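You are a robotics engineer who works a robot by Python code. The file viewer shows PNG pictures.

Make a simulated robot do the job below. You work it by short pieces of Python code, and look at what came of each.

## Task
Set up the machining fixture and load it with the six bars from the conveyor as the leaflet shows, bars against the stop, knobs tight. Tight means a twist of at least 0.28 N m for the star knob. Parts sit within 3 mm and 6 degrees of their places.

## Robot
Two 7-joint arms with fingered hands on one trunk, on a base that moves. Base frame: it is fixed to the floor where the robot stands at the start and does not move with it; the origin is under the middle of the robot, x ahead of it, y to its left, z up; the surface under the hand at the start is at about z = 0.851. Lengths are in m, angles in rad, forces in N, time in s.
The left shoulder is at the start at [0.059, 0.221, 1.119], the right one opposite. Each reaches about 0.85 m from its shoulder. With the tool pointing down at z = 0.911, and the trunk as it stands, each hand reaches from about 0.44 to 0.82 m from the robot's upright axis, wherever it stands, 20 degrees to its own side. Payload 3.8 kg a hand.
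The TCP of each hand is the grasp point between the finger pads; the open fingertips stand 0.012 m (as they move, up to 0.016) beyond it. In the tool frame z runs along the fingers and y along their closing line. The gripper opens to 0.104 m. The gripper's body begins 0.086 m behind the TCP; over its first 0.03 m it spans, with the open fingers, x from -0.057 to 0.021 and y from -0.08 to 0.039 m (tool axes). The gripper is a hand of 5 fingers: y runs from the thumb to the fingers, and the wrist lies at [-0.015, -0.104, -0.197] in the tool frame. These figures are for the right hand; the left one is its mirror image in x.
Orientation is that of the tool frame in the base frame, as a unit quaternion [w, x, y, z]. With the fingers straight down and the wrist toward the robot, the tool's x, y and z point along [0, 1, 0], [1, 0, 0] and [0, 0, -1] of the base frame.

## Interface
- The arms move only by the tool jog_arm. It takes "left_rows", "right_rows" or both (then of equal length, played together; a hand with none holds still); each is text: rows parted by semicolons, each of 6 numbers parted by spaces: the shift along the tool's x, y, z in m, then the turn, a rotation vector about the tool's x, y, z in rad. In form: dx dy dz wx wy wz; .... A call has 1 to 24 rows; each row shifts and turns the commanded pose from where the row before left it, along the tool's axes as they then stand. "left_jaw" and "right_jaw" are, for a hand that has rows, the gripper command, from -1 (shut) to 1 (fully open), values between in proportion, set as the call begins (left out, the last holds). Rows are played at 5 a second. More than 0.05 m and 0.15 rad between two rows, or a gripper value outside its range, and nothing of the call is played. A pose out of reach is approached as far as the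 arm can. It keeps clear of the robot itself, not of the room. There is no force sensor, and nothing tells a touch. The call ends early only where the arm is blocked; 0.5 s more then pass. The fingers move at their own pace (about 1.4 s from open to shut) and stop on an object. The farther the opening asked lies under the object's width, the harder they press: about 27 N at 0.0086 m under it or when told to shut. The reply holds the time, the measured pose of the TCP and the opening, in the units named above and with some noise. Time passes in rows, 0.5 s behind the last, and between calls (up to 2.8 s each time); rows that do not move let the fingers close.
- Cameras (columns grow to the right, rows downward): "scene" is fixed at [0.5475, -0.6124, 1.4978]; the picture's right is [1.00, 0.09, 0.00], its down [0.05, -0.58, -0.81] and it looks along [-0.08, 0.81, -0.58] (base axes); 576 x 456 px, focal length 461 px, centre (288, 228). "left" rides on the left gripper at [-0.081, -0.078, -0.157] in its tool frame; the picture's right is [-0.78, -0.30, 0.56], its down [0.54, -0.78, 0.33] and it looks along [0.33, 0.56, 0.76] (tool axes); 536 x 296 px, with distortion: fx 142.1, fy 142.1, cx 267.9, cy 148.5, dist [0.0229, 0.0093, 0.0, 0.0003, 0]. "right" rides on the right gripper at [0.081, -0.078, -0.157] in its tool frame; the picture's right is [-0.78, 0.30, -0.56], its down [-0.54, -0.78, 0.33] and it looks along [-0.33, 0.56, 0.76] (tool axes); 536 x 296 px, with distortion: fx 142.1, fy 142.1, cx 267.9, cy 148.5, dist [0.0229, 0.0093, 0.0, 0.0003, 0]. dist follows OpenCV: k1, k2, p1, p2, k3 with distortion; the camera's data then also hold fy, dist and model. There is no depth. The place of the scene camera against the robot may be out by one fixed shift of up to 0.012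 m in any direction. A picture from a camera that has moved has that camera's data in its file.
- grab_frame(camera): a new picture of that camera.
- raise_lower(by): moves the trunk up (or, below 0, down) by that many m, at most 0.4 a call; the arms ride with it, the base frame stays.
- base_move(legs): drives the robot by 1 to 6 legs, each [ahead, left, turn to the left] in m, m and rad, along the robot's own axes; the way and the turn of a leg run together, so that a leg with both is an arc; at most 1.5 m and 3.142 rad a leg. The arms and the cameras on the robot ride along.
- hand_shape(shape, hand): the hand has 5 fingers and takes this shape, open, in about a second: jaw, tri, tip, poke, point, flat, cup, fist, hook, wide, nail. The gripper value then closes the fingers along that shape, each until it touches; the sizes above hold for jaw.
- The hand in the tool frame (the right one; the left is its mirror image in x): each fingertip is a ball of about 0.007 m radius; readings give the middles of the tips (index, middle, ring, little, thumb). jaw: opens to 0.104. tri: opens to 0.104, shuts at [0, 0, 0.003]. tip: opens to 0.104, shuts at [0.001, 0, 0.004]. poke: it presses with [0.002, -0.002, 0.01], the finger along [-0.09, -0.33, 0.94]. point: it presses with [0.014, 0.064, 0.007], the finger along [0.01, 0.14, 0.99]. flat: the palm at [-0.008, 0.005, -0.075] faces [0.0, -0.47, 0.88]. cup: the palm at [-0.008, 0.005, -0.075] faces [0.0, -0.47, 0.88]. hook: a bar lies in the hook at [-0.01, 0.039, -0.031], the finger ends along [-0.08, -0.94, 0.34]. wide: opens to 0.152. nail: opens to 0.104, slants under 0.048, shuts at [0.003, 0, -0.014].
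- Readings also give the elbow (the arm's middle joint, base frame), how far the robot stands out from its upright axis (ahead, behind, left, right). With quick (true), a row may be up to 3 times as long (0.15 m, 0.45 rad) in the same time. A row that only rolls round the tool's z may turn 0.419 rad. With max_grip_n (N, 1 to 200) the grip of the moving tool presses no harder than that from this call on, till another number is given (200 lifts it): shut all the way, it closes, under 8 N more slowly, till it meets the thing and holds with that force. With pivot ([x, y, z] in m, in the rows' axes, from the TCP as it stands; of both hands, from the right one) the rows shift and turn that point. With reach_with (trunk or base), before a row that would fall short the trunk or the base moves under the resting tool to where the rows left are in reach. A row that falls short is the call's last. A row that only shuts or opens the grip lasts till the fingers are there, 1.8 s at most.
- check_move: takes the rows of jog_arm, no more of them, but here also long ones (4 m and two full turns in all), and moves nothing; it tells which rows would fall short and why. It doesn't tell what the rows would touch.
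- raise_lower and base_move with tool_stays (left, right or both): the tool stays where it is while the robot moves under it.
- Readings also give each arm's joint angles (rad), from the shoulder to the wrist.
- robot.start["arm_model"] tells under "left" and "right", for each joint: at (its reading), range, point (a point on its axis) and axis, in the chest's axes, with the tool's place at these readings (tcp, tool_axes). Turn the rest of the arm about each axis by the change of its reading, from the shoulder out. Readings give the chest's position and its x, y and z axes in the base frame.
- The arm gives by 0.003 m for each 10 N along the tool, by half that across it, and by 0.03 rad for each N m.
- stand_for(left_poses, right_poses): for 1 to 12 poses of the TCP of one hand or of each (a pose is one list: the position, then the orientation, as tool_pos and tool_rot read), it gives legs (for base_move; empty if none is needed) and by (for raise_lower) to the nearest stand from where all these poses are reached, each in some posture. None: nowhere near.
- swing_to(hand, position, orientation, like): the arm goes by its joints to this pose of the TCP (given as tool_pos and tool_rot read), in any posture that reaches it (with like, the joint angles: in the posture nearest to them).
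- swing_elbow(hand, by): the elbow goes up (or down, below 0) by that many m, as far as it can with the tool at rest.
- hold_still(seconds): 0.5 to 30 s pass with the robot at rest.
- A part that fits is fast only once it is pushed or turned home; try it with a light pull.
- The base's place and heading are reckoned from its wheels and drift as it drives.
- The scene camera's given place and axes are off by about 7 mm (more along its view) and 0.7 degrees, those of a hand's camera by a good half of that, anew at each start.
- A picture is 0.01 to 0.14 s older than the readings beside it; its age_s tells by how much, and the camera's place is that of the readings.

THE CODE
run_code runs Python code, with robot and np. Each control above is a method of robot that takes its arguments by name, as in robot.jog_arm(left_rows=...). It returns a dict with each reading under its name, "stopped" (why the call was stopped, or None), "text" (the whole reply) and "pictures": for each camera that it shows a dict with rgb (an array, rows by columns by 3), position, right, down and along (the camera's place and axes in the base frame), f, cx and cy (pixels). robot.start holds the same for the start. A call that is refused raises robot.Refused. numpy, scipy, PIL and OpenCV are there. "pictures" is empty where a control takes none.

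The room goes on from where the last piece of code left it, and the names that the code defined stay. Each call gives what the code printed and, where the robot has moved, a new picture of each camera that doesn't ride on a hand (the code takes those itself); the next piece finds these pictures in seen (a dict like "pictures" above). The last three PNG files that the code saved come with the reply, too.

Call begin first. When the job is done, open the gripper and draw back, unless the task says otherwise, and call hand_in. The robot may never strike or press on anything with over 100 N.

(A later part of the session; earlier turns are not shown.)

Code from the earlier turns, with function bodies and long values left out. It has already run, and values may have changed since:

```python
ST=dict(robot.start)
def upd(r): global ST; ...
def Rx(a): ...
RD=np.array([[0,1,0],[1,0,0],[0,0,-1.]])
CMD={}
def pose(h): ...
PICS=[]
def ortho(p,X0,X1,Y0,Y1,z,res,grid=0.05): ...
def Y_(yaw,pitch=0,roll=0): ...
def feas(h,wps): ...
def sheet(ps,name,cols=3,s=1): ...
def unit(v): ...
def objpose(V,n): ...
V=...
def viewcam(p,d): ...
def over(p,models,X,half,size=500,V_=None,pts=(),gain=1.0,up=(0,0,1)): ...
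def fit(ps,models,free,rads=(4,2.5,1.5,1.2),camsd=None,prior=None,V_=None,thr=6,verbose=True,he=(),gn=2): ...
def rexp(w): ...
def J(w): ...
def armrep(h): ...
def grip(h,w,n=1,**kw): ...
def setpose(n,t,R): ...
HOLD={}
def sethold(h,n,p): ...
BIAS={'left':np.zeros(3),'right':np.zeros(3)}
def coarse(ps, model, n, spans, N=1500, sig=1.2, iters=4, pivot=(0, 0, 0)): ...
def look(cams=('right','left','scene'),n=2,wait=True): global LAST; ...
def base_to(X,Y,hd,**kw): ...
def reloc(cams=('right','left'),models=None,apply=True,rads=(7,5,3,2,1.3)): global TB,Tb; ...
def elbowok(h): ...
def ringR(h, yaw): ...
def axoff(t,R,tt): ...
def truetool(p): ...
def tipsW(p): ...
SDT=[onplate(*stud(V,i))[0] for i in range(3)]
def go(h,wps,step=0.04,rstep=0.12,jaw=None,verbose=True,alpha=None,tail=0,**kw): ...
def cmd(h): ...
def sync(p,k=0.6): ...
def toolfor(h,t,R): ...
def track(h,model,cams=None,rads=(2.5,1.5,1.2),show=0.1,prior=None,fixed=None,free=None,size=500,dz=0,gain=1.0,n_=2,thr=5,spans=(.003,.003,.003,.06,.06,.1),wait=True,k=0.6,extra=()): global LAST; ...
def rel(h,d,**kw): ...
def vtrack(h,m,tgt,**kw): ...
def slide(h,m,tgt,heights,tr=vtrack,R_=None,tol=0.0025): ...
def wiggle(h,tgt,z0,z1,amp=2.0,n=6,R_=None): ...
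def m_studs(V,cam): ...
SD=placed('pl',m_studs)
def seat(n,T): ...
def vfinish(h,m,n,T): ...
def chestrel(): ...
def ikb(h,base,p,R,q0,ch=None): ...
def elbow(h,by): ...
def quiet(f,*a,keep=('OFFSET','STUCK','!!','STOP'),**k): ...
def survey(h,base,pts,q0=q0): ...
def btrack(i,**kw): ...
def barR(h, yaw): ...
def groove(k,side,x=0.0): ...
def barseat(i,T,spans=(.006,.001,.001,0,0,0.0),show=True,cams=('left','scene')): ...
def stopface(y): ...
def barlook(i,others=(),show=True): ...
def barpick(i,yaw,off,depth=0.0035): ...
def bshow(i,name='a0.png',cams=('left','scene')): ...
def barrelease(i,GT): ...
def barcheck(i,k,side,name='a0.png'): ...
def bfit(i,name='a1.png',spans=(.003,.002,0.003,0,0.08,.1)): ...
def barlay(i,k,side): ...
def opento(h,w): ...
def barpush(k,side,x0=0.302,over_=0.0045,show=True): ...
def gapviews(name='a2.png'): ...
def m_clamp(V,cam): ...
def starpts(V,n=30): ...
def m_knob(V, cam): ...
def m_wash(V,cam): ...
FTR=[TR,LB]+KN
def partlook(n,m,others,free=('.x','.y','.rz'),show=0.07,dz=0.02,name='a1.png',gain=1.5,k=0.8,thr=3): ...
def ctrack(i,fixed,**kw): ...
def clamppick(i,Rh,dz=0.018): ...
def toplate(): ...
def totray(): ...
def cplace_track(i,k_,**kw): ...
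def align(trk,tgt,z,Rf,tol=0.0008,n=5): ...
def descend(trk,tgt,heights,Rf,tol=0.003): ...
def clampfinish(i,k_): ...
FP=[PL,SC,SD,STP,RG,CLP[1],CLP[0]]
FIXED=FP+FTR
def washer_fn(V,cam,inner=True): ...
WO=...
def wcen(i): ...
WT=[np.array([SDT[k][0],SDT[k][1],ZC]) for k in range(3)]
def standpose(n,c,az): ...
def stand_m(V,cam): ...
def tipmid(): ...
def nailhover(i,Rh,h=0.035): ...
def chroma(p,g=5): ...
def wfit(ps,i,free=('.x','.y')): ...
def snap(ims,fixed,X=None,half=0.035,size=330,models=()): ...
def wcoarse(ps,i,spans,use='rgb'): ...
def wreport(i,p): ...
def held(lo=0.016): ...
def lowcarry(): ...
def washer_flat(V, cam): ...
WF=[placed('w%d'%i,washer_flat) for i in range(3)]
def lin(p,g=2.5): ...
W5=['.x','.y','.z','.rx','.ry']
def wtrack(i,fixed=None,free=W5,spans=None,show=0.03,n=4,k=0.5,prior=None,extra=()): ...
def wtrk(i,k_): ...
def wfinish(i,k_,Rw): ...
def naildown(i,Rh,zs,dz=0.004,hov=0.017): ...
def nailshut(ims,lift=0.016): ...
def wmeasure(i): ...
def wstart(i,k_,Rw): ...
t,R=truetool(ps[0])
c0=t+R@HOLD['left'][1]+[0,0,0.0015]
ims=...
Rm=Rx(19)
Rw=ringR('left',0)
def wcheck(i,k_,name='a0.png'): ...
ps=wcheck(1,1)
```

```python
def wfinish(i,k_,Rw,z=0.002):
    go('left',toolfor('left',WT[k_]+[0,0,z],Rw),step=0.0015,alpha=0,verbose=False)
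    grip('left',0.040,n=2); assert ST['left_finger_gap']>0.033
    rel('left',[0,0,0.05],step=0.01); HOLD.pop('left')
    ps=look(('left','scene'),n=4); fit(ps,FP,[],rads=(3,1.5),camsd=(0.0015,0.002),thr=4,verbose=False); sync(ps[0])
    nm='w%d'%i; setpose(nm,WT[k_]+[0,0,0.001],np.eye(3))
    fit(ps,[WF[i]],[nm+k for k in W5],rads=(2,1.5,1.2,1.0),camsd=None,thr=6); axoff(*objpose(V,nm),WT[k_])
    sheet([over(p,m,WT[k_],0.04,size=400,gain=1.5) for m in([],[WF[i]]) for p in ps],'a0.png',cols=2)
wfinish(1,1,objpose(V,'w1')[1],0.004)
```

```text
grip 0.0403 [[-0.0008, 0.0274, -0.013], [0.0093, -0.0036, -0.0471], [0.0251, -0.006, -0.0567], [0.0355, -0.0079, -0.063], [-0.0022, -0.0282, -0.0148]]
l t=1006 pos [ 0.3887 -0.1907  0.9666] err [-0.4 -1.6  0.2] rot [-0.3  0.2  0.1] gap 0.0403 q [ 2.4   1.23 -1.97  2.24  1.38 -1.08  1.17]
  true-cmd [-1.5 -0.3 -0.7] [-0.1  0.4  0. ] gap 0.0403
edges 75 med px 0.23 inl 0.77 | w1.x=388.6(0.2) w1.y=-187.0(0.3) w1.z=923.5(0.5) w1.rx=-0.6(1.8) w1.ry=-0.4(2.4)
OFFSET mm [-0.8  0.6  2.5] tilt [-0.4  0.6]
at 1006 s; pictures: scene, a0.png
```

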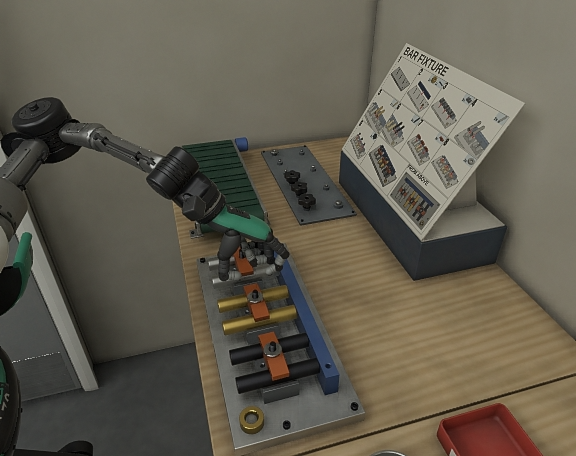

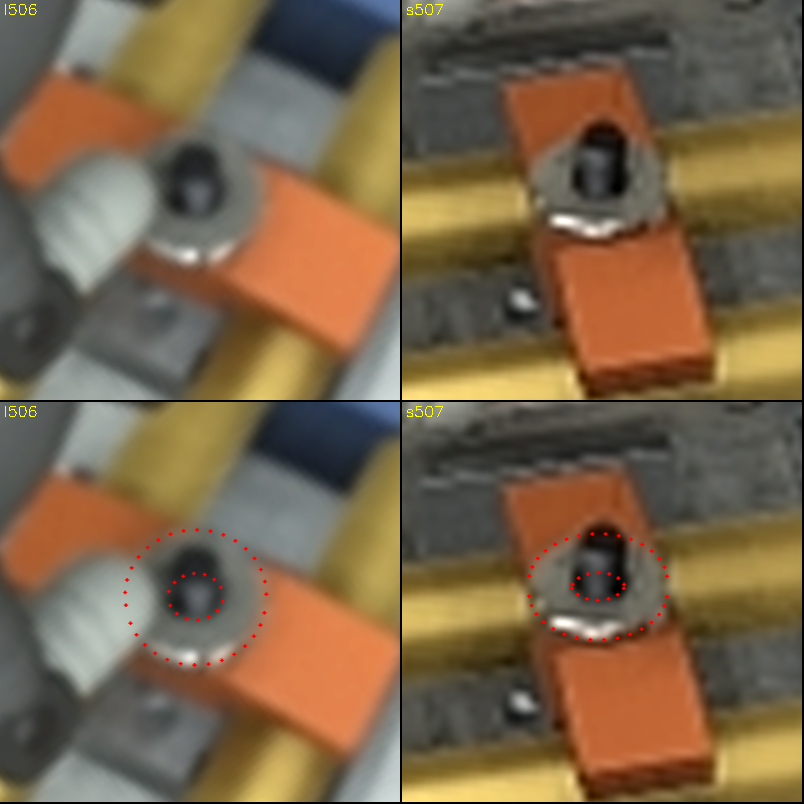

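```python
quiet(totray)
setpose('w2',np.array([0.600,0.4805,0.8595]),np.eye(3))
Rh=Y_(8,0,9)
wps=[([0.58,0.36,0.98],Y_(0,0,5)),([0.60,0.45,0.935],Rh)]
assert feas('left',wps); go('left',wps,step=0.03); armrep('left')
ps=look(('left','scene'),n=4); fit(ps,FTR,[],rads=(3,1.5),camsd=(0.0015,0.002),thr=4); sync(ps[0],0.8)
pts=[np.array([x,y,z]) for x in(0.52,0.54) for y in(0.48,0.52) for z in(0.88,0.90)]
sheet([over(p,[WF[2]],np.array([0.57,0.48,0.88]),0.13,size=600,gain=1.5,pts=pts) for p in ps],'a0.png',cols=2)
```

```text
l t=1014 pos [0.6015 0.449  0.9349] err [ 1.5 -1.  -0.1] rot [-0.1 -0.  -0. ] gap 0.0406 q [ 2.21  1.17 -2.03  1.25  1.46 -0.96  0.21]
  l elbow [0.172 0.4   1.13 ] wrist [0.5   0.419 1.132]
edges 407 med px 0.16 inl 0.89 | 
  true-cmd [ 0.7 -1.7 -1.1] [0.1 0.1 0.1] gap 0.0406
at 1015 s; pictures: scene, a0.png
```

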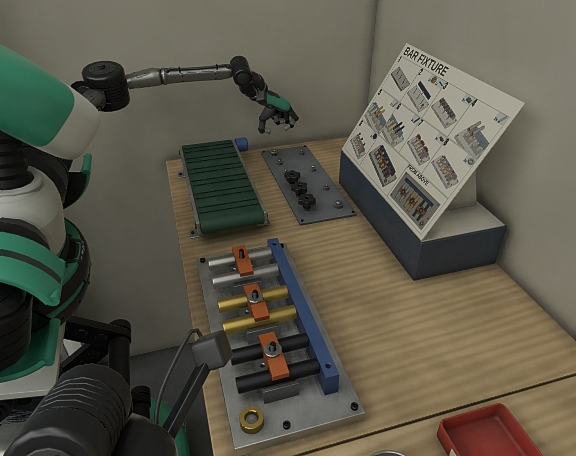

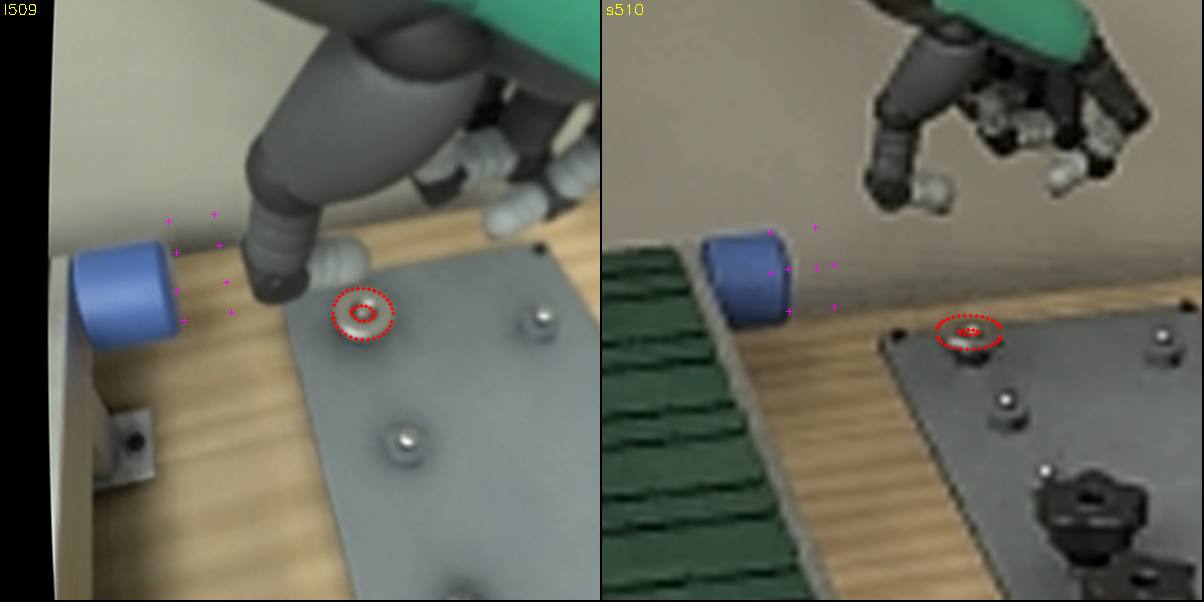

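```python
PSW=list(ps); cs=wfit(PSW,2,('.x','.y','.z'))
c=wcen(2); tm=np.array([-0.0018,0,-0.0085])
go('left',[(c+[0,0,0.05]-Rh@tm,Rh),(c+[0,0,0.018]-Rh@tm,Rh)],step=0.012,jaw=J(0.038),max_grip_n=200); opento('left',0.038); armrep('left')
ps=look(('left','scene'),n=4); fit(ps,FTR,[],rads=(3,1.5),camsd=(0.0015,0.002),thr=4); sync(ps[0],0.8)
PSW+=ps; cs=wfit(PSW,2,('.x','.y','.z')); print(wcen(2))
sheet([over(p,[WF[2]],wcen(2),0.03,size=330,gain=g) for S,g in((cs,1),(PSW,1.6)) for p in S],'a0.png',cols=4)
```

```text
edges 43 med px 0.30 inl 0.63 | w2.x=598.8(0.3) w2.y=475.9(0.6) w2.z=865.7(0.7)
l t=1017 pos [0.598  0.4784 0.8766] err [-0.4 -0.6 -0.5] rot [ 0.1  0.1 -0. ] gap 0.0375 q [ 2.07  1.19 -2.02  1.18  1.49 -0.82  0.14]
  l elbow [0.173 0.403 1.111] wrist [0.497 0.449 1.074]
edges 359 med px 0.16 inl 0.91 | 
  true-cmd [-2.3  0.2  3.9] [-0.   0.1  0.1] gap 0.0375
edges 76 med px 0.35 inl 0.55 | w2.x=598.9(0.2) w2.y=476.6(0.5) w2.z=865.5(0.5)
[0.5989 0.4766 0.867 ]
at 1018 s; pictures: scene, a0.png
```

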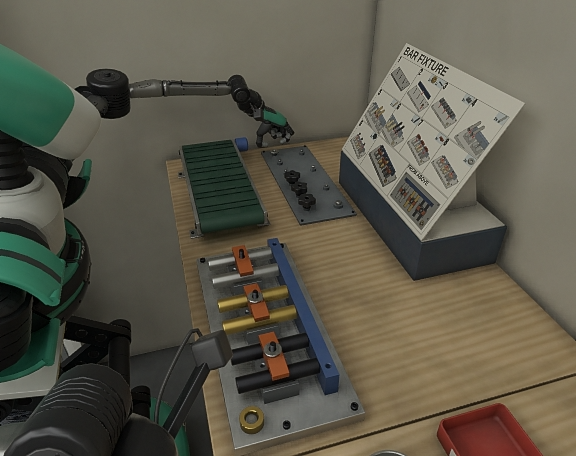

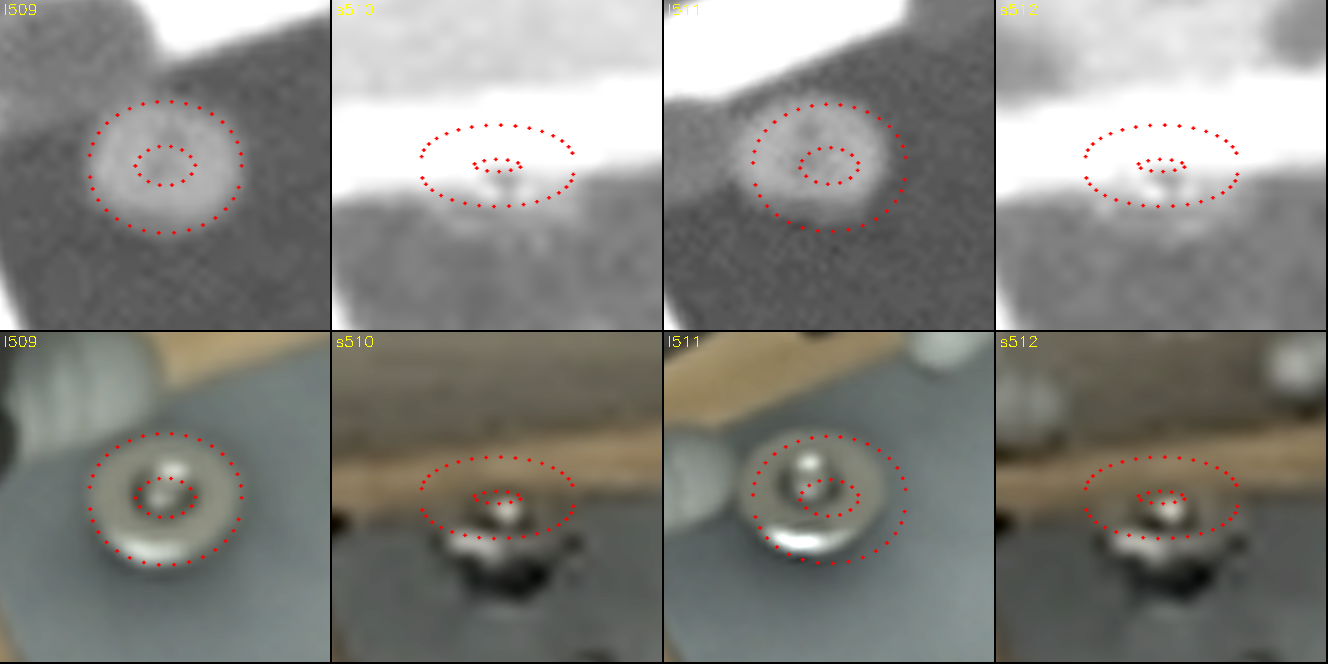

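```python
def handrel(i,zc,n=4):
    # washer relative to the tool, trusting the arm's readings for the height
    p=look(('left',),n=n)[0]; p['d']=np.zeros(6); nm='w%d'%i
    V[nm+'.z']=zc-V['wh']/2
    cs=[chroma(p)]; coarse(cs,WO[i],nm,(.005,.005,1e-5,1e-4,1e-4,1e-4),N=800); t_,_=objpose(V,nm); setpose(nm,np.r_[t_[:2],zc-V['wh']/2],np.eye(3))
    wfit([p],i); t,R=truetool(p); print('tool',t.round(4),'washer',wcen(i).round(4),'in tool',(R.T@(wcen(i)-t)*1e3).round(1)); return p
BIAS['left']=np.zeros(3); CMD['left']=(pose('left')[0],Rh)
setpose('w2',np.array([0.600,0.4805,0.859]),np.eye(3))
p=handrel(2,0.8605); ims=[over(p,[WF[2]],wcen(2),0.04,size=400,gain=1.6,pts=tipsW(p))]
c=wcen(2); tm=np.array([-0.0018,0,-0.0088])
go('left',(c+[0,0,0.008]-Rh@tm,Rh),step=0.004,alpha=0.5)
p=handrel(2,0.8605); ims+=[over(p,[WF[2]],wcen(2),0.04,size=400,gain=1.6,pts=tipsW(p))]
c=wcen(2); go('left',(c-Rh@tm,Rh),step=0.003,alpha=0.5)
p=handrel(2,0.8605); ims+=[over(p,[WF[2]],wcen(2),0.04,size=400,gain=1.6,pts=tipsW(p))]
s_=look(('scene',),n=4)[0]; s_['d']=np.zeros(6); ims+=[over(s_,[WF[2]],wcen(2),0.05,size=400,gain=1.6,pts=tipsW(p))]
sheet(ims,'a0.png',cols=2)
```

```text
edges 28 med px 0.41 inl 0.46 | w2.x=600.7(0.2) w2.y=483.8(0.3)
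tool [0.5973 0.4795 0.8779] washer [0.6007 0.4838 0.8605] in tool [ 0.9  4.  17.8]
l t=1021 pos [0.5999 0.489  0.8609] err [-0.4  2.1  0.8] rot [ 0.1  0.1 -0. ] gap 0.0375 q [ 2.13  1.17 -2.14  1.14  1.57 -0.76  0.11]
edges 28 med px 0.29 inl 0.57 | w2.x=600.0(0.2) w2.y=482.5(0.2)
tool [0.6001 0.4885 0.8598] washer [0.6    0.4825 0.8605] in tool [-5.8 -1.  -1.6]
l t=1022 pos [0.599  0.4867 0.8523] err [-0.6  1.   0.2] rot [ 0.1 -0.  -0. ] gap 0.0375 q [ 2.12  1.17 -2.14  1.14  1.56 -0.74  0.13]
edges 28 med px 0.25 inl 0.71 | w2.x=598.9(0.2) w2.y=481.0(0.2)
tool [0.5988 0.4856 0.8517] washer [0.5989 0.481  0.8605] in tool [-3.1 -0.6 -9.4]
at 1023 s; pictures: scene, a0.png
```

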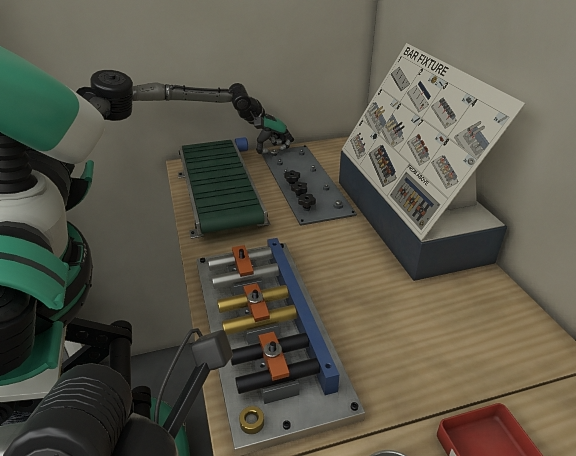

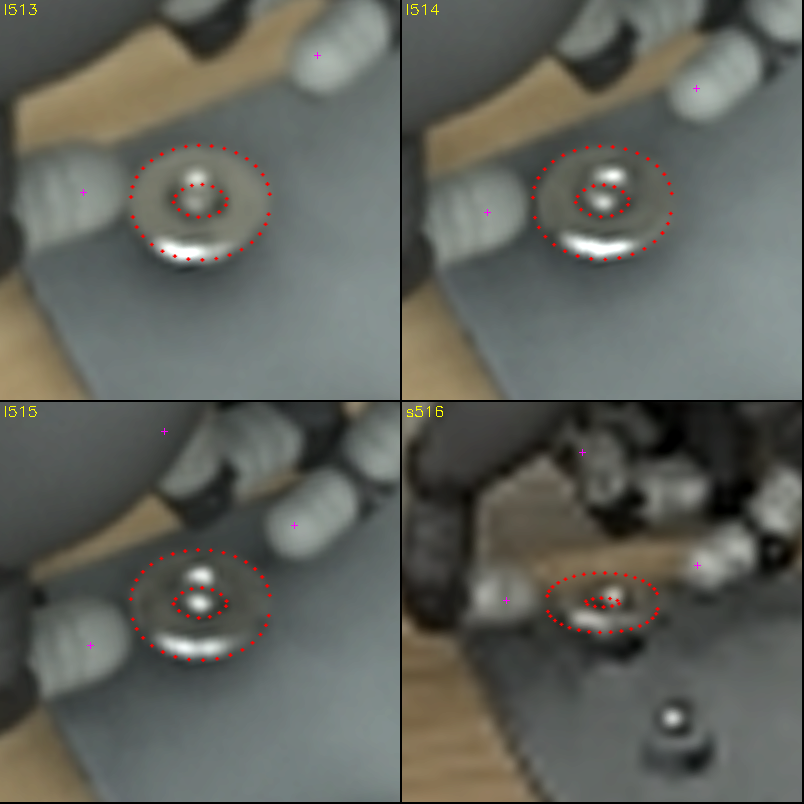

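```python
p0,R0_=cmd('left'); go('left',(p0+[0,-0.0012,0.0003],R0_),step=0.003,alpha=0)
p=handrel(2,0.8605)
ims=[]
upd(robot.jog_arm(left_rows='0 0 0 0 0 0',left_jaw=-1,max_grip_n=5)); grip('left',0.0,n=2); held(); snap(ims,FTR)
rel('left',[0,0,0.016],step=0.003,alpha=0); snap(ims,FTR); held()
upd(robot.hold_still(seconds=4)); snap(ims,FTR); held()
sheet([ims[i] for i in(0,2,4,1,3,5)],'a0.png',cols=3)
```

```text
l t=1024 pos [0.5987 0.4845 0.8519] err [-0.6 -0.4 -0.6] rot [0.  0.1 0. ] gap 0.0375 q [ 2.12  1.17 -2.14  1.15  1.56 -0.75  0.13]
edges 28 med px 0.38 inl 0.54 | w2.x=599.1(0.2) w2.y=483.0(0.2)
tool [0.5975 0.485  0.8533] washer [0.5991 0.483  0.8605] in tool [-1.1  1.3 -7.4]
 grip 0.0216 [[-0.0032, 0.0181, -0.013], [0.0089, -0.0029, -0.0566], [0.0249, -0.0057, -0.0632], [0.0361, -0.0075, -0.0686], [-0.002, -0.021, -0.015]]
t 1027.3 gap 0.0216 [[-0.0032, 0.0181, -0.013], [-0.002, -0.021, -0.015]]
l t=1029 pos [0.6    0.4849 0.8677] err [ 0.7 -0.1 -0.8] rot [0.  0.1 0. ] gap 0.0213 q [ 2.14  1.18 -2.13  1.16  1.55 -0.78  0.13]
t 1029.3 gap 0.0213 [[-0.0032, 0.0181, -0.013], [-0.002, -0.021, -0.015]]
t 1033.8 gap 0.0213 [[-0.0032, 0.0181, -0.013], [-0.002, -0.021, -0.015]]
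at 1034 s; pictures: scene, a0.png
```

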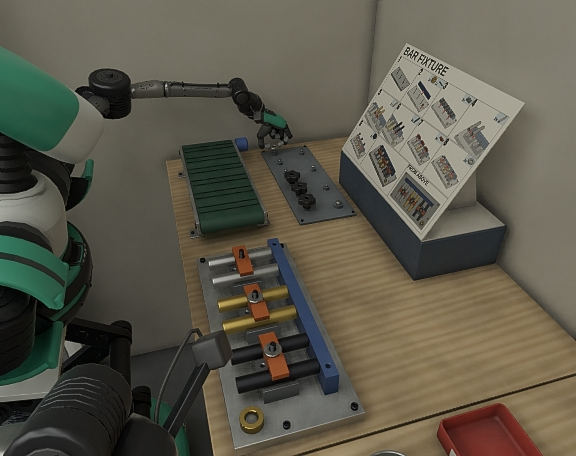

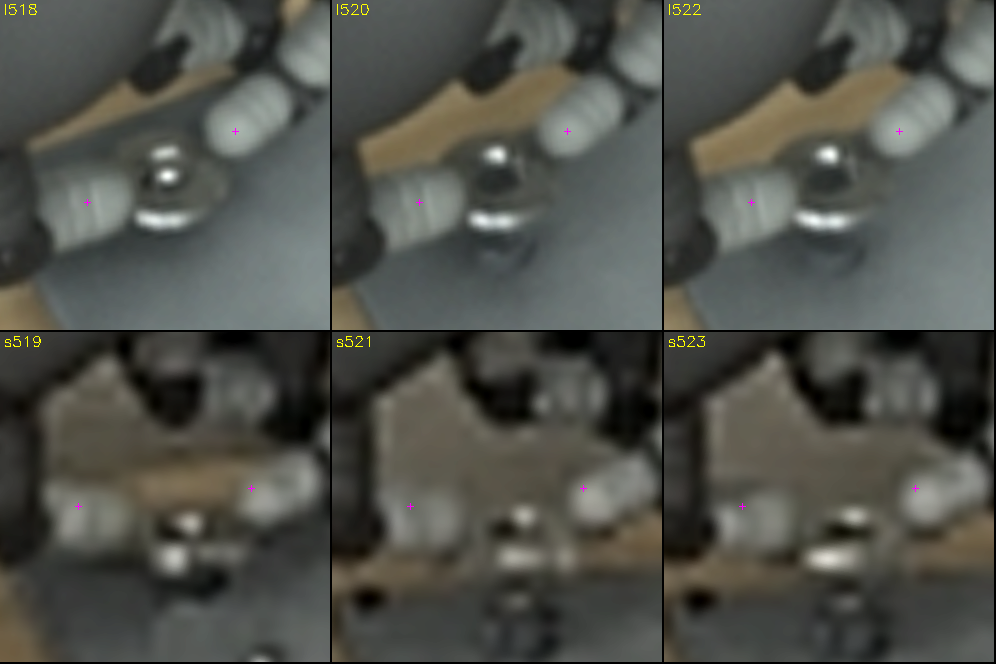

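```python
quiet(lowcarry,keep=('reloc','!!','base'))
Rw=wmeasure(2)
```

```text
base [-0.1003 -0.3421  0.1838] t 1045.2
reloc [-3.3 -3.1  0. ] -0.01
edges 74 med px 0.18 inl 0.82 | w2.x=545.2(0.3) w2.y=-171.0(0.4) w2.z=906.4(0.5) w2.rx=-9.6(0.9) w2.ry=-3.7(1.3)
W in tool [-1.9 -1.  -7.5] normal(tool) [ 0.168 -0.059 -0.984] world [ 0.5451 -0.1707  0.9078] [-0.063  0.167  0.984]
l t=1048 pos [ 0.5557 -0.2177  0.9004] err [ 0.1 -0.9  1.1] rot [ 0.1  0.  -0.1] gap 0.0213 q [ 2.15  0.47 -2.04  1.43  1.34 -1.1   0.99]
edges 73 med px 0.25 inl 0.70 | w2.x=554.0(0.6) w2.y=-221.6(1.0) w2.z=907.0(1.2) w2.rx=-2.6(1.1) w2.ry=-0.7(1.5)
W in tool [-2.9 -1.8 -9.8] normal(tool) [ 0.217 -0.073 -0.973] world [ 0.554  -0.2215  0.9085] [-0.011  0.045  0.999]
at 1048 s; pictures: scene, a0.png
```

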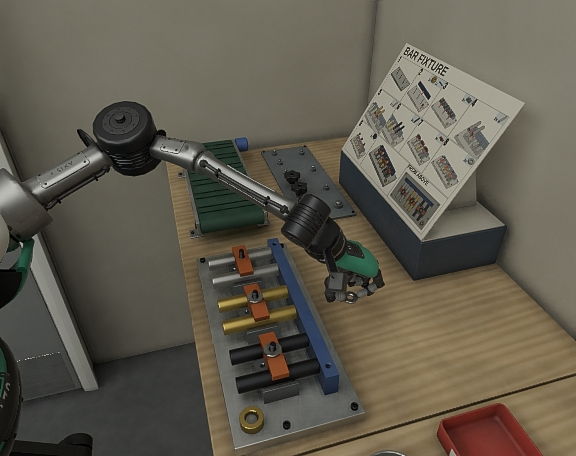

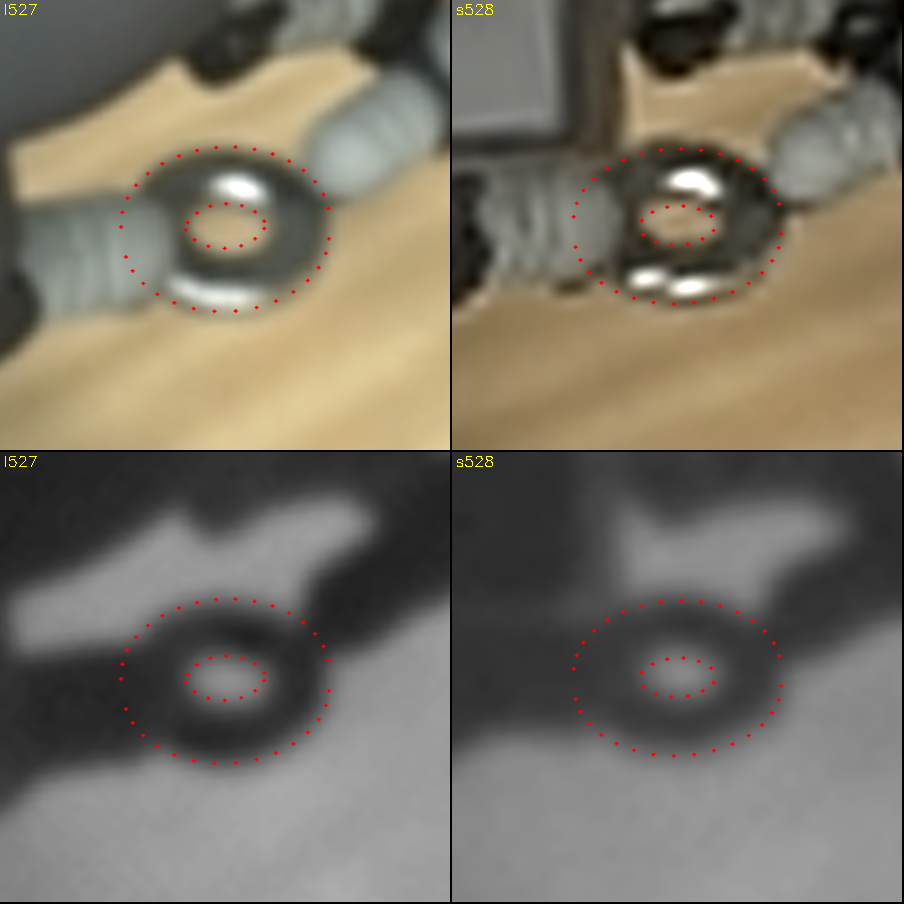

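```python
HS=[]
for Rh_ in(Y_(-30,0,0),Y_(-15,0,-8)):
    go('left',([0.555,-0.22,0.905],Rh_),step=0.012,rstep=0.06); held()
    quiet(wtrack,2,spans=(.002,.002,.003,.1,.1,.001),n=5,keep=('W in','edges')); HS.append(HOLD['left'])
```

```text
l t=1051 pos [ 0.5559 -0.2204  0.903 ] err [ 0.9 -0.4 -2. ] rot [-0.6 -0.1  0.2] gap 0.0213 q [ 2.05  0.69 -1.91  1.45  1.65 -0.8   0.26]
edges 68 med px 0.22 inl 0.69 | w2.x=550.8(0.3) w2.y=-223.4(0.3) w2.z=912.8(0.4) w2.rx=-6.6(0.9) w2.ry=-6.8(1.6)
W in tool [ -4.   -2.8 -12.6] normal(tool) [ 0.113 -0.11  -0.988] world [ 0.5507 -0.2232  0.9143] [-0.041  0.158  0.987]
l t=1053 pos [ 0.5549 -0.2194  0.9046] err [-0.1  0.6 -0.4] rot [0.  0.2 0.1] gap 0.0203 q [ 2.07  0.7  -1.93  1.48  1.57 -0.8   0.61]
edges 66 med px 0.18 inl 0.83 | w2.x=552.7(0.3) w2.y=-220.3(0.2) w2.z=912.5(0.4) w2.rx=-16.9(0.8) w2.ry=2.2(1.2)
W in tool [-3.1 -1.8 -9.4] normal(tool) [ 0.152  0.032 -0.988] world [ 0.5528 -0.2199  0.9139] [0.113 0.27  0.956]
at 1054 s; pictures: scene, a0.png
```

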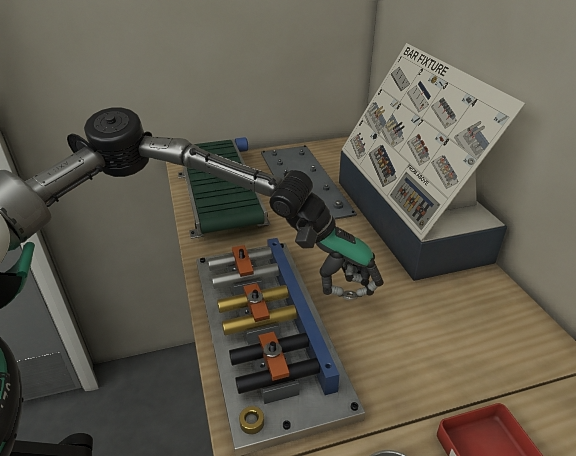

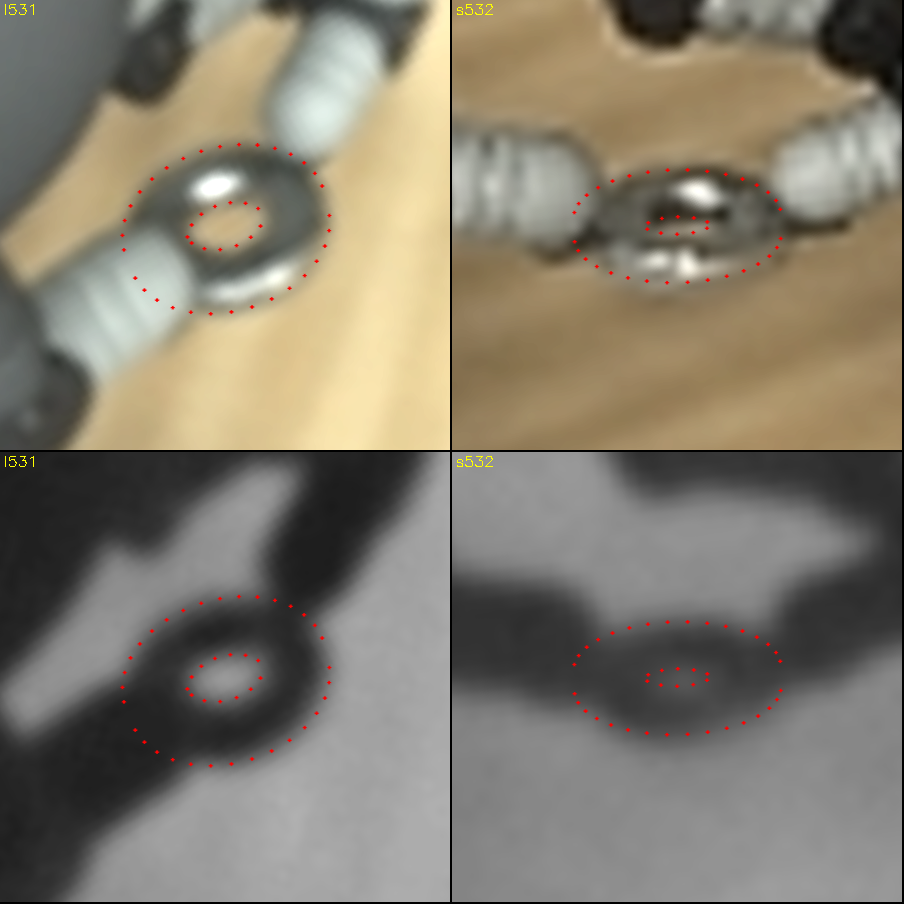

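```python
V['wh']=0.004
nt=unit(np.array([0.16,0.0,-0.987])); ax=np.cross([0,0,-1.],nt); Rr=rexp(unit(ax)*np.arcsin(np.linalg.norm(ax)))@RD.T
print(Rr[:,2]); HOLD['left']=('w2',np.array([-0.0028,-0.0016,-0.0092])-nt*0.002,Rr)
Rw=ringR('left',-15)
p0=cmd('left')[0]
wps=[toolfor('left',np.array([0.54,-0.15,0.96]),Rw),toolfor('left',WT[0]+[0,0,0.039],Rw),toolfor('left',WT[0]+[0,0,0.026],Rw)]
assert feas('left',wps); go('left',wps,step=0.012); held()
trk=wtrk(2,0); quiet(trk)
ok=quiet(align,trk,WT[0],0.0205,lambda:Rw,tol=0.0006,n=8); print(ok); held()
ps=wcheck(2,0)
```

```text
[ 0.16    0.     -0.9871]
l t=1060 pos [ 0.3914 -0.0629  0.9415] err [-1.   1.   1.1] rot [-0.   0.1 -0. ] gap 0.0203 q [ 2.38  1.41 -2.02  2.21  1.26 -1.15  0.55]
OFFSET mm [ 1.1  1.7 27.8] tilt [ 0. -0.]
OFFSET mm [-0.9  0.2 22.6] tilt [ 0.  -0.1]
OFFSET mm [ 0.3 -0.7 20.1] tilt [ 0.  -0.1]
OFFSET mm [ 0.8  0.3 21.7] tilt [ 0. -0.]
OFFSET mm [-0.4 -0.6 19.6] tilt [ 0. -0.]
OFFSET mm [ 0.1  0.  20.1] tilt [0. 0.]
True
OFFSET mm [ 0.2  0.1 19.9] tilt [0.  0.1]
edges 65 med px 0.16 inl 0.69 | w2.x=389.4(0.4) w2.y=-67.6(0.4) w2.z=941.6(0.6) w2.rx=-13.0(1.0) w2.ry=3.9(1.4)
OFFSET mm [-0.4  0.  20.6] tilt [ 7.  11.5]
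W in tool [-2.5 -2.  -9.8] normal(tool) [ 0.376  0.066 -0.924] world [ 0.3896 -0.0672  0.9436] [0.122 0.2   0.972]
at 1066 s; pictures: scene, a0.png
```

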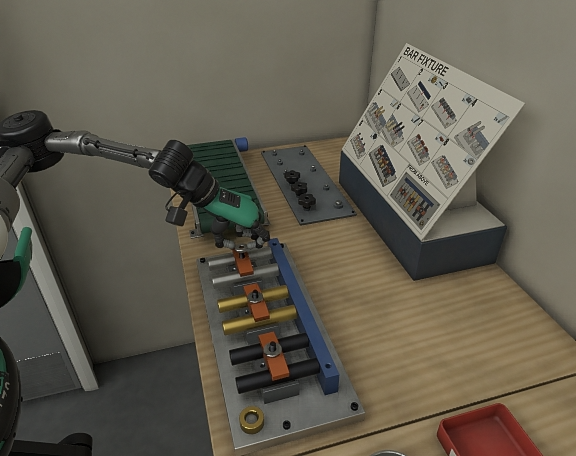

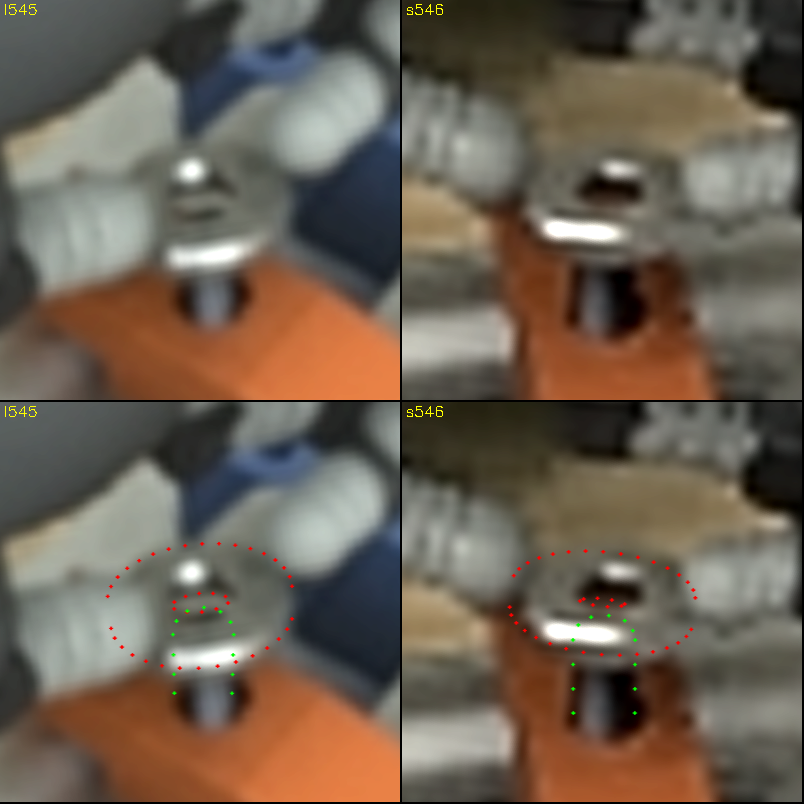

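```python
def toolcrop(p,c=(-0.0028,-0.0016,-0.0092),half=0.03,models=(),gain=1.4):
    t,R=truetool(p); nm,tr,Rr=HOLD['left']; setpose(nm,t+R@tr,R@Rr)
    return over(p,list(models),t+R@np.array(c),half,size=400,gain=gain,up=-R[:,2])
ims=[toolcrop(PICS[i],models=m) for m in((),[WF[2]]) for i in(531,545)]
t,R=truetool(PICS[545]); setpose('w2',t+R@HOLD['left'][1],R@HOLD['left'][2])
sheet([ims[0],ims[1],over(PICS[546],[],wcen(2),0.03,size=400,gain=1.6),ims[2],ims[3],over(PICS[546],[WF[2],SD],wcen(2),0.03,size=400,gain=1.6)],'a0.png',cols=3)
```

```text
at 1066 s; pictures: a0.png
```

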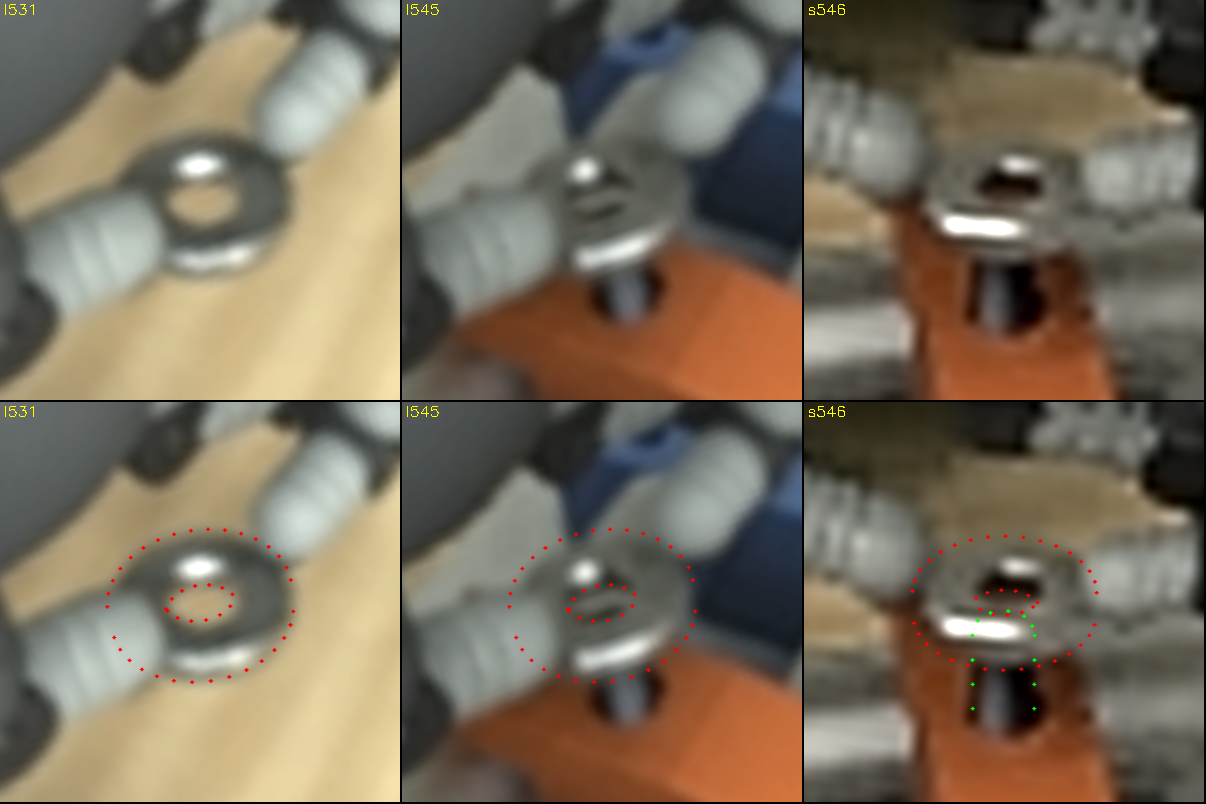

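```python
go('left',toolfor('left',WT[0]+[0,-0.0003,0.0135],Rw),step=0.001,alpha=0); held()
ps=wcheck(2,0,'a1.png')
t,R=truetool(ps[0]); setpose('w2',t+R@HOLD['left'][1],R@HOLD['left'][2])
sheet([toolcrop(ps[0],models=[WF[2],SD]),over(ps[1],[WF[2],SD],wcen(2),0.03,size=400,gain=1.6)],'a0.png',cols=2)
```

```text
l t=1068 pos [ 0.3924 -0.0644  0.925 ] err [-0.  -0.2 -2.9] rot [-0.   0.1 -0. ] gap 0.0091 q [ 2.34  1.42 -2.03  2.22  1.22 -1.12  0.58]
Traceback (most recent call last):
  File "code150", line 1, in <module>
    go('left',toolfor('left',WT[0]+[0,-0.0003,0.0135],Rw),step=0.001,alpha=0); held()
                                                                               ~~~~^^
  File "code127", line 2, in held
    g=ST['left_finger_gap']; assert g>lo, 'lost? gap %.4f'%g
                                    ^^^^
AssertionError: lost? gap 0.0091
at 1069 s; pictures: scene
```

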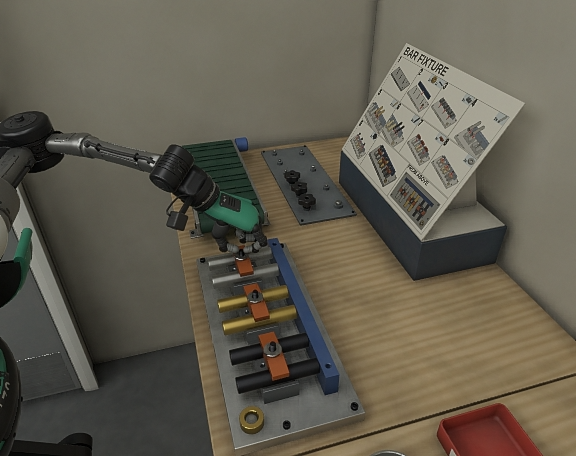

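```python
ims=[]; snap(ims,FP,X=WT[0]+[0,0,0.01],half=0.04,size=400)
grip('left',0.040,n=2)
rel('left',[0,0,0.05],step=0.01); HOLD.pop('left')
ps=look(('left','scene'),n=4); fit(ps,FP,[],rads=(3,1.5),camsd=(0.0015,0.002),thr=4,verbose=False); sync(ps[0])
setpose('w2',WT[0]+[0,0,0.001],np.eye(3))
fit(ps,[WF[2]],['w2'+k for k in W5],rads=(2,1.5,1.2,1.0),camsd=None,thr=6); axoff(*objpose(V,'w2'),WT[0])
ims+=[over(p,m,WT[0],0.04,size=400,gain=1.5) for m in([],[WF[2]]) for p in ps]
sheet(ims,'a0.png',cols=2)
```

```text
t 1069.1 gap 0.0055 [[-0.0041, 0.0073, -0.0141], [-0.0027, -0.0114, -0.0164]]
 grip 0.0406 [[-0.0021, 0.0261, -0.0144], [0.0096, -0.0041, -0.0475], [0.0245, -0.0069, -0.0545], [0.0362, -0.0079, -0.0618], [-0.0021, -0.0289, -0.0146]]
l t=1072 pos [ 0.3913 -0.0664  0.9765] err [-1.1 -2.2 -1.4] rot [-0.2 -0.2  0.2] gap 0.0407 q [ 2.42  1.39 -1.96  2.19  1.34 -1.21  0.54]
  true-cmd [-0.2 -0.  -0.3] [-0.1 -0.1  0.1] gap 0.0407
edges 81 med px 0.20 inl 0.74 | w2.x=389.4(0.3) w2.y=-67.6(0.4) w2.z=922.5(0.5) w2.rx=-4.9(1.5) w2.ry=6.2(1.7)
OFFSET mm [-0.4  0.1  1.5] tilt [6.1 4.9]
at 1073 s; pictures: scene, a0.png
```

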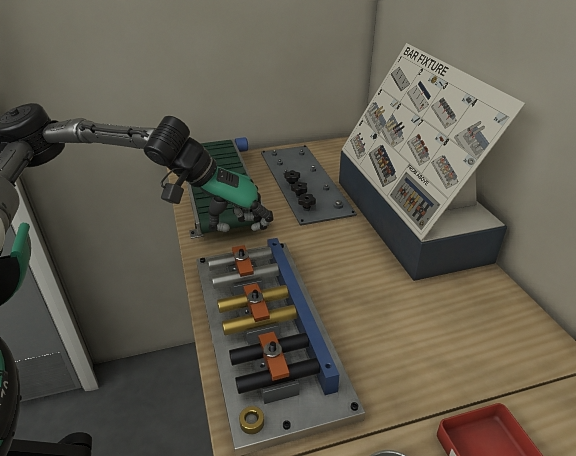

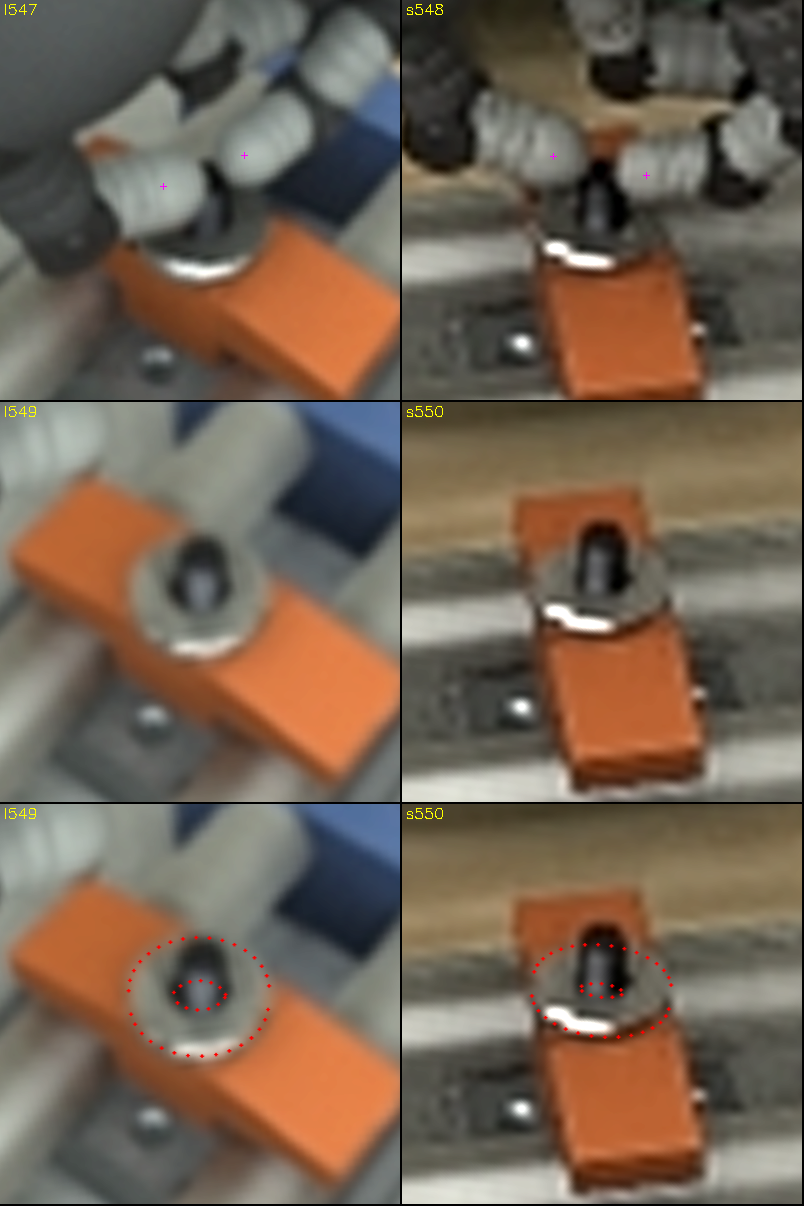

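```python
go('left',([0.45,-0.12,1.03],Y_(-20)),step=0.03)
upd(robot.hand_shape(shape='tri',hand='left')); grip('left',0.03,max_grip_n=200)
base_to(-0.10,-0.13,0); reloc(('left',),FIXED)
wps=[([0.53,0.0,1.03],Y_(-45)),([0.53,-0.2,1.02],Y_(-90)),([0.53,SDT[2][1]-0.08,0.985],Y_(-90))]
print(feas('left',wps)); armrep('left')
```

```text
l t=1074 pos [ 0.4511 -0.1227  1.0277] err [ 1.1 -2.7 -2.3] rot [-0.2  0.1  0.2] gap 0.0407 q [ 2.48  1.1  -1.96  1.87  1.67 -1.11  0.43]
 grip 0.0284 [[-0.008, 0.02, 0.0043], [0.0082, 0.0195, 0.0027], [0.0259, -0.0074, -0.0561], [0.0362, -0.0085, -0.0618], [-0.0004, -0.0187, 0.0017]]
base [-0.0978 -0.1382 -0.1151] t 1080.0
edges 371 med px 0.19 inl 0.78 | 
551 left [ 1.5  4.1 -0.8] [ 0.16 -0.08 -0.08]
reloc [1.5 4.1 0. ] -0.08
   NOT OK: left hand would fall short: row 4 (row 4: the arm is stretched; short by 0.158 m and 0.0 rad; no clear posture reaches the last pose from here; it does with the base 0.2 m ahead and 0.0 to the left; with reach_with the robot looks for a place from which the ro
False
  l elbow [0.101 0.336 1.172] wrist [0.36  0.14  1.226]
at 1080 s; pictures: scene
```

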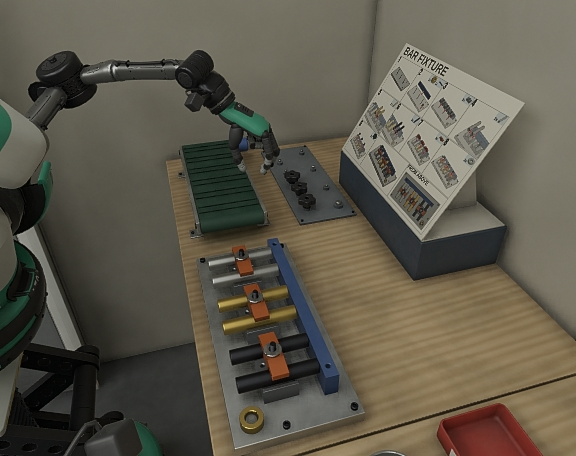

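```python
def gapview(k_):
    wp=([0.533,SDT[k_][1]-0.08,0.985],Y_(-90))
    if not feas('left',[wp]): return None
    go('left',wp,verbose=False,step=0.03)
    p=look(('left',),n=5)[0]; fit([p],FIXED,[],rads=(3,1.5),camsd=(0.0015,0.002),thr=4,verbose=False); sync(p,0.7); q=viewcam(p,p['d'])
    return ortho(q,0.30,0.49,SDT[k_][1]-0.06,SDT[k_][1]+0.06,0.9,0.00025,grid=0.05)
go('left',[([0.52,0.0,1.02],Y_(-50))],step=0.03)
ims=[im for im in (gapview(0),gapview(1)) if im is not None]
sheet(ims,'a0.png')
```

```text
l t=1082 pos [0.5198 0.0006 1.0198] err [-0.2  0.6 -0.2] rot [ 0.  -0.1 -0. ] gap 0.0297 q [ 2.2   0.75 -1.79  1.42  2.01 -1.05 -0.25]
  true-cmd [-0.5 -1.1  1.8] [0.1 0.1 0. ] gap 0.0297
   NOT OK: left hand would fall short: row 1 (row 1: the arm is stretched; short by 0.027 m and 0.0 rad; no clear posture reaches the last pose from here; it does with the base 0.1 m ahead and 0.0 to the left; it does with the tool turned by [0.192, -0.489, 0.0] rad abou
at 1084 s; pictures: scene, a0.png
```

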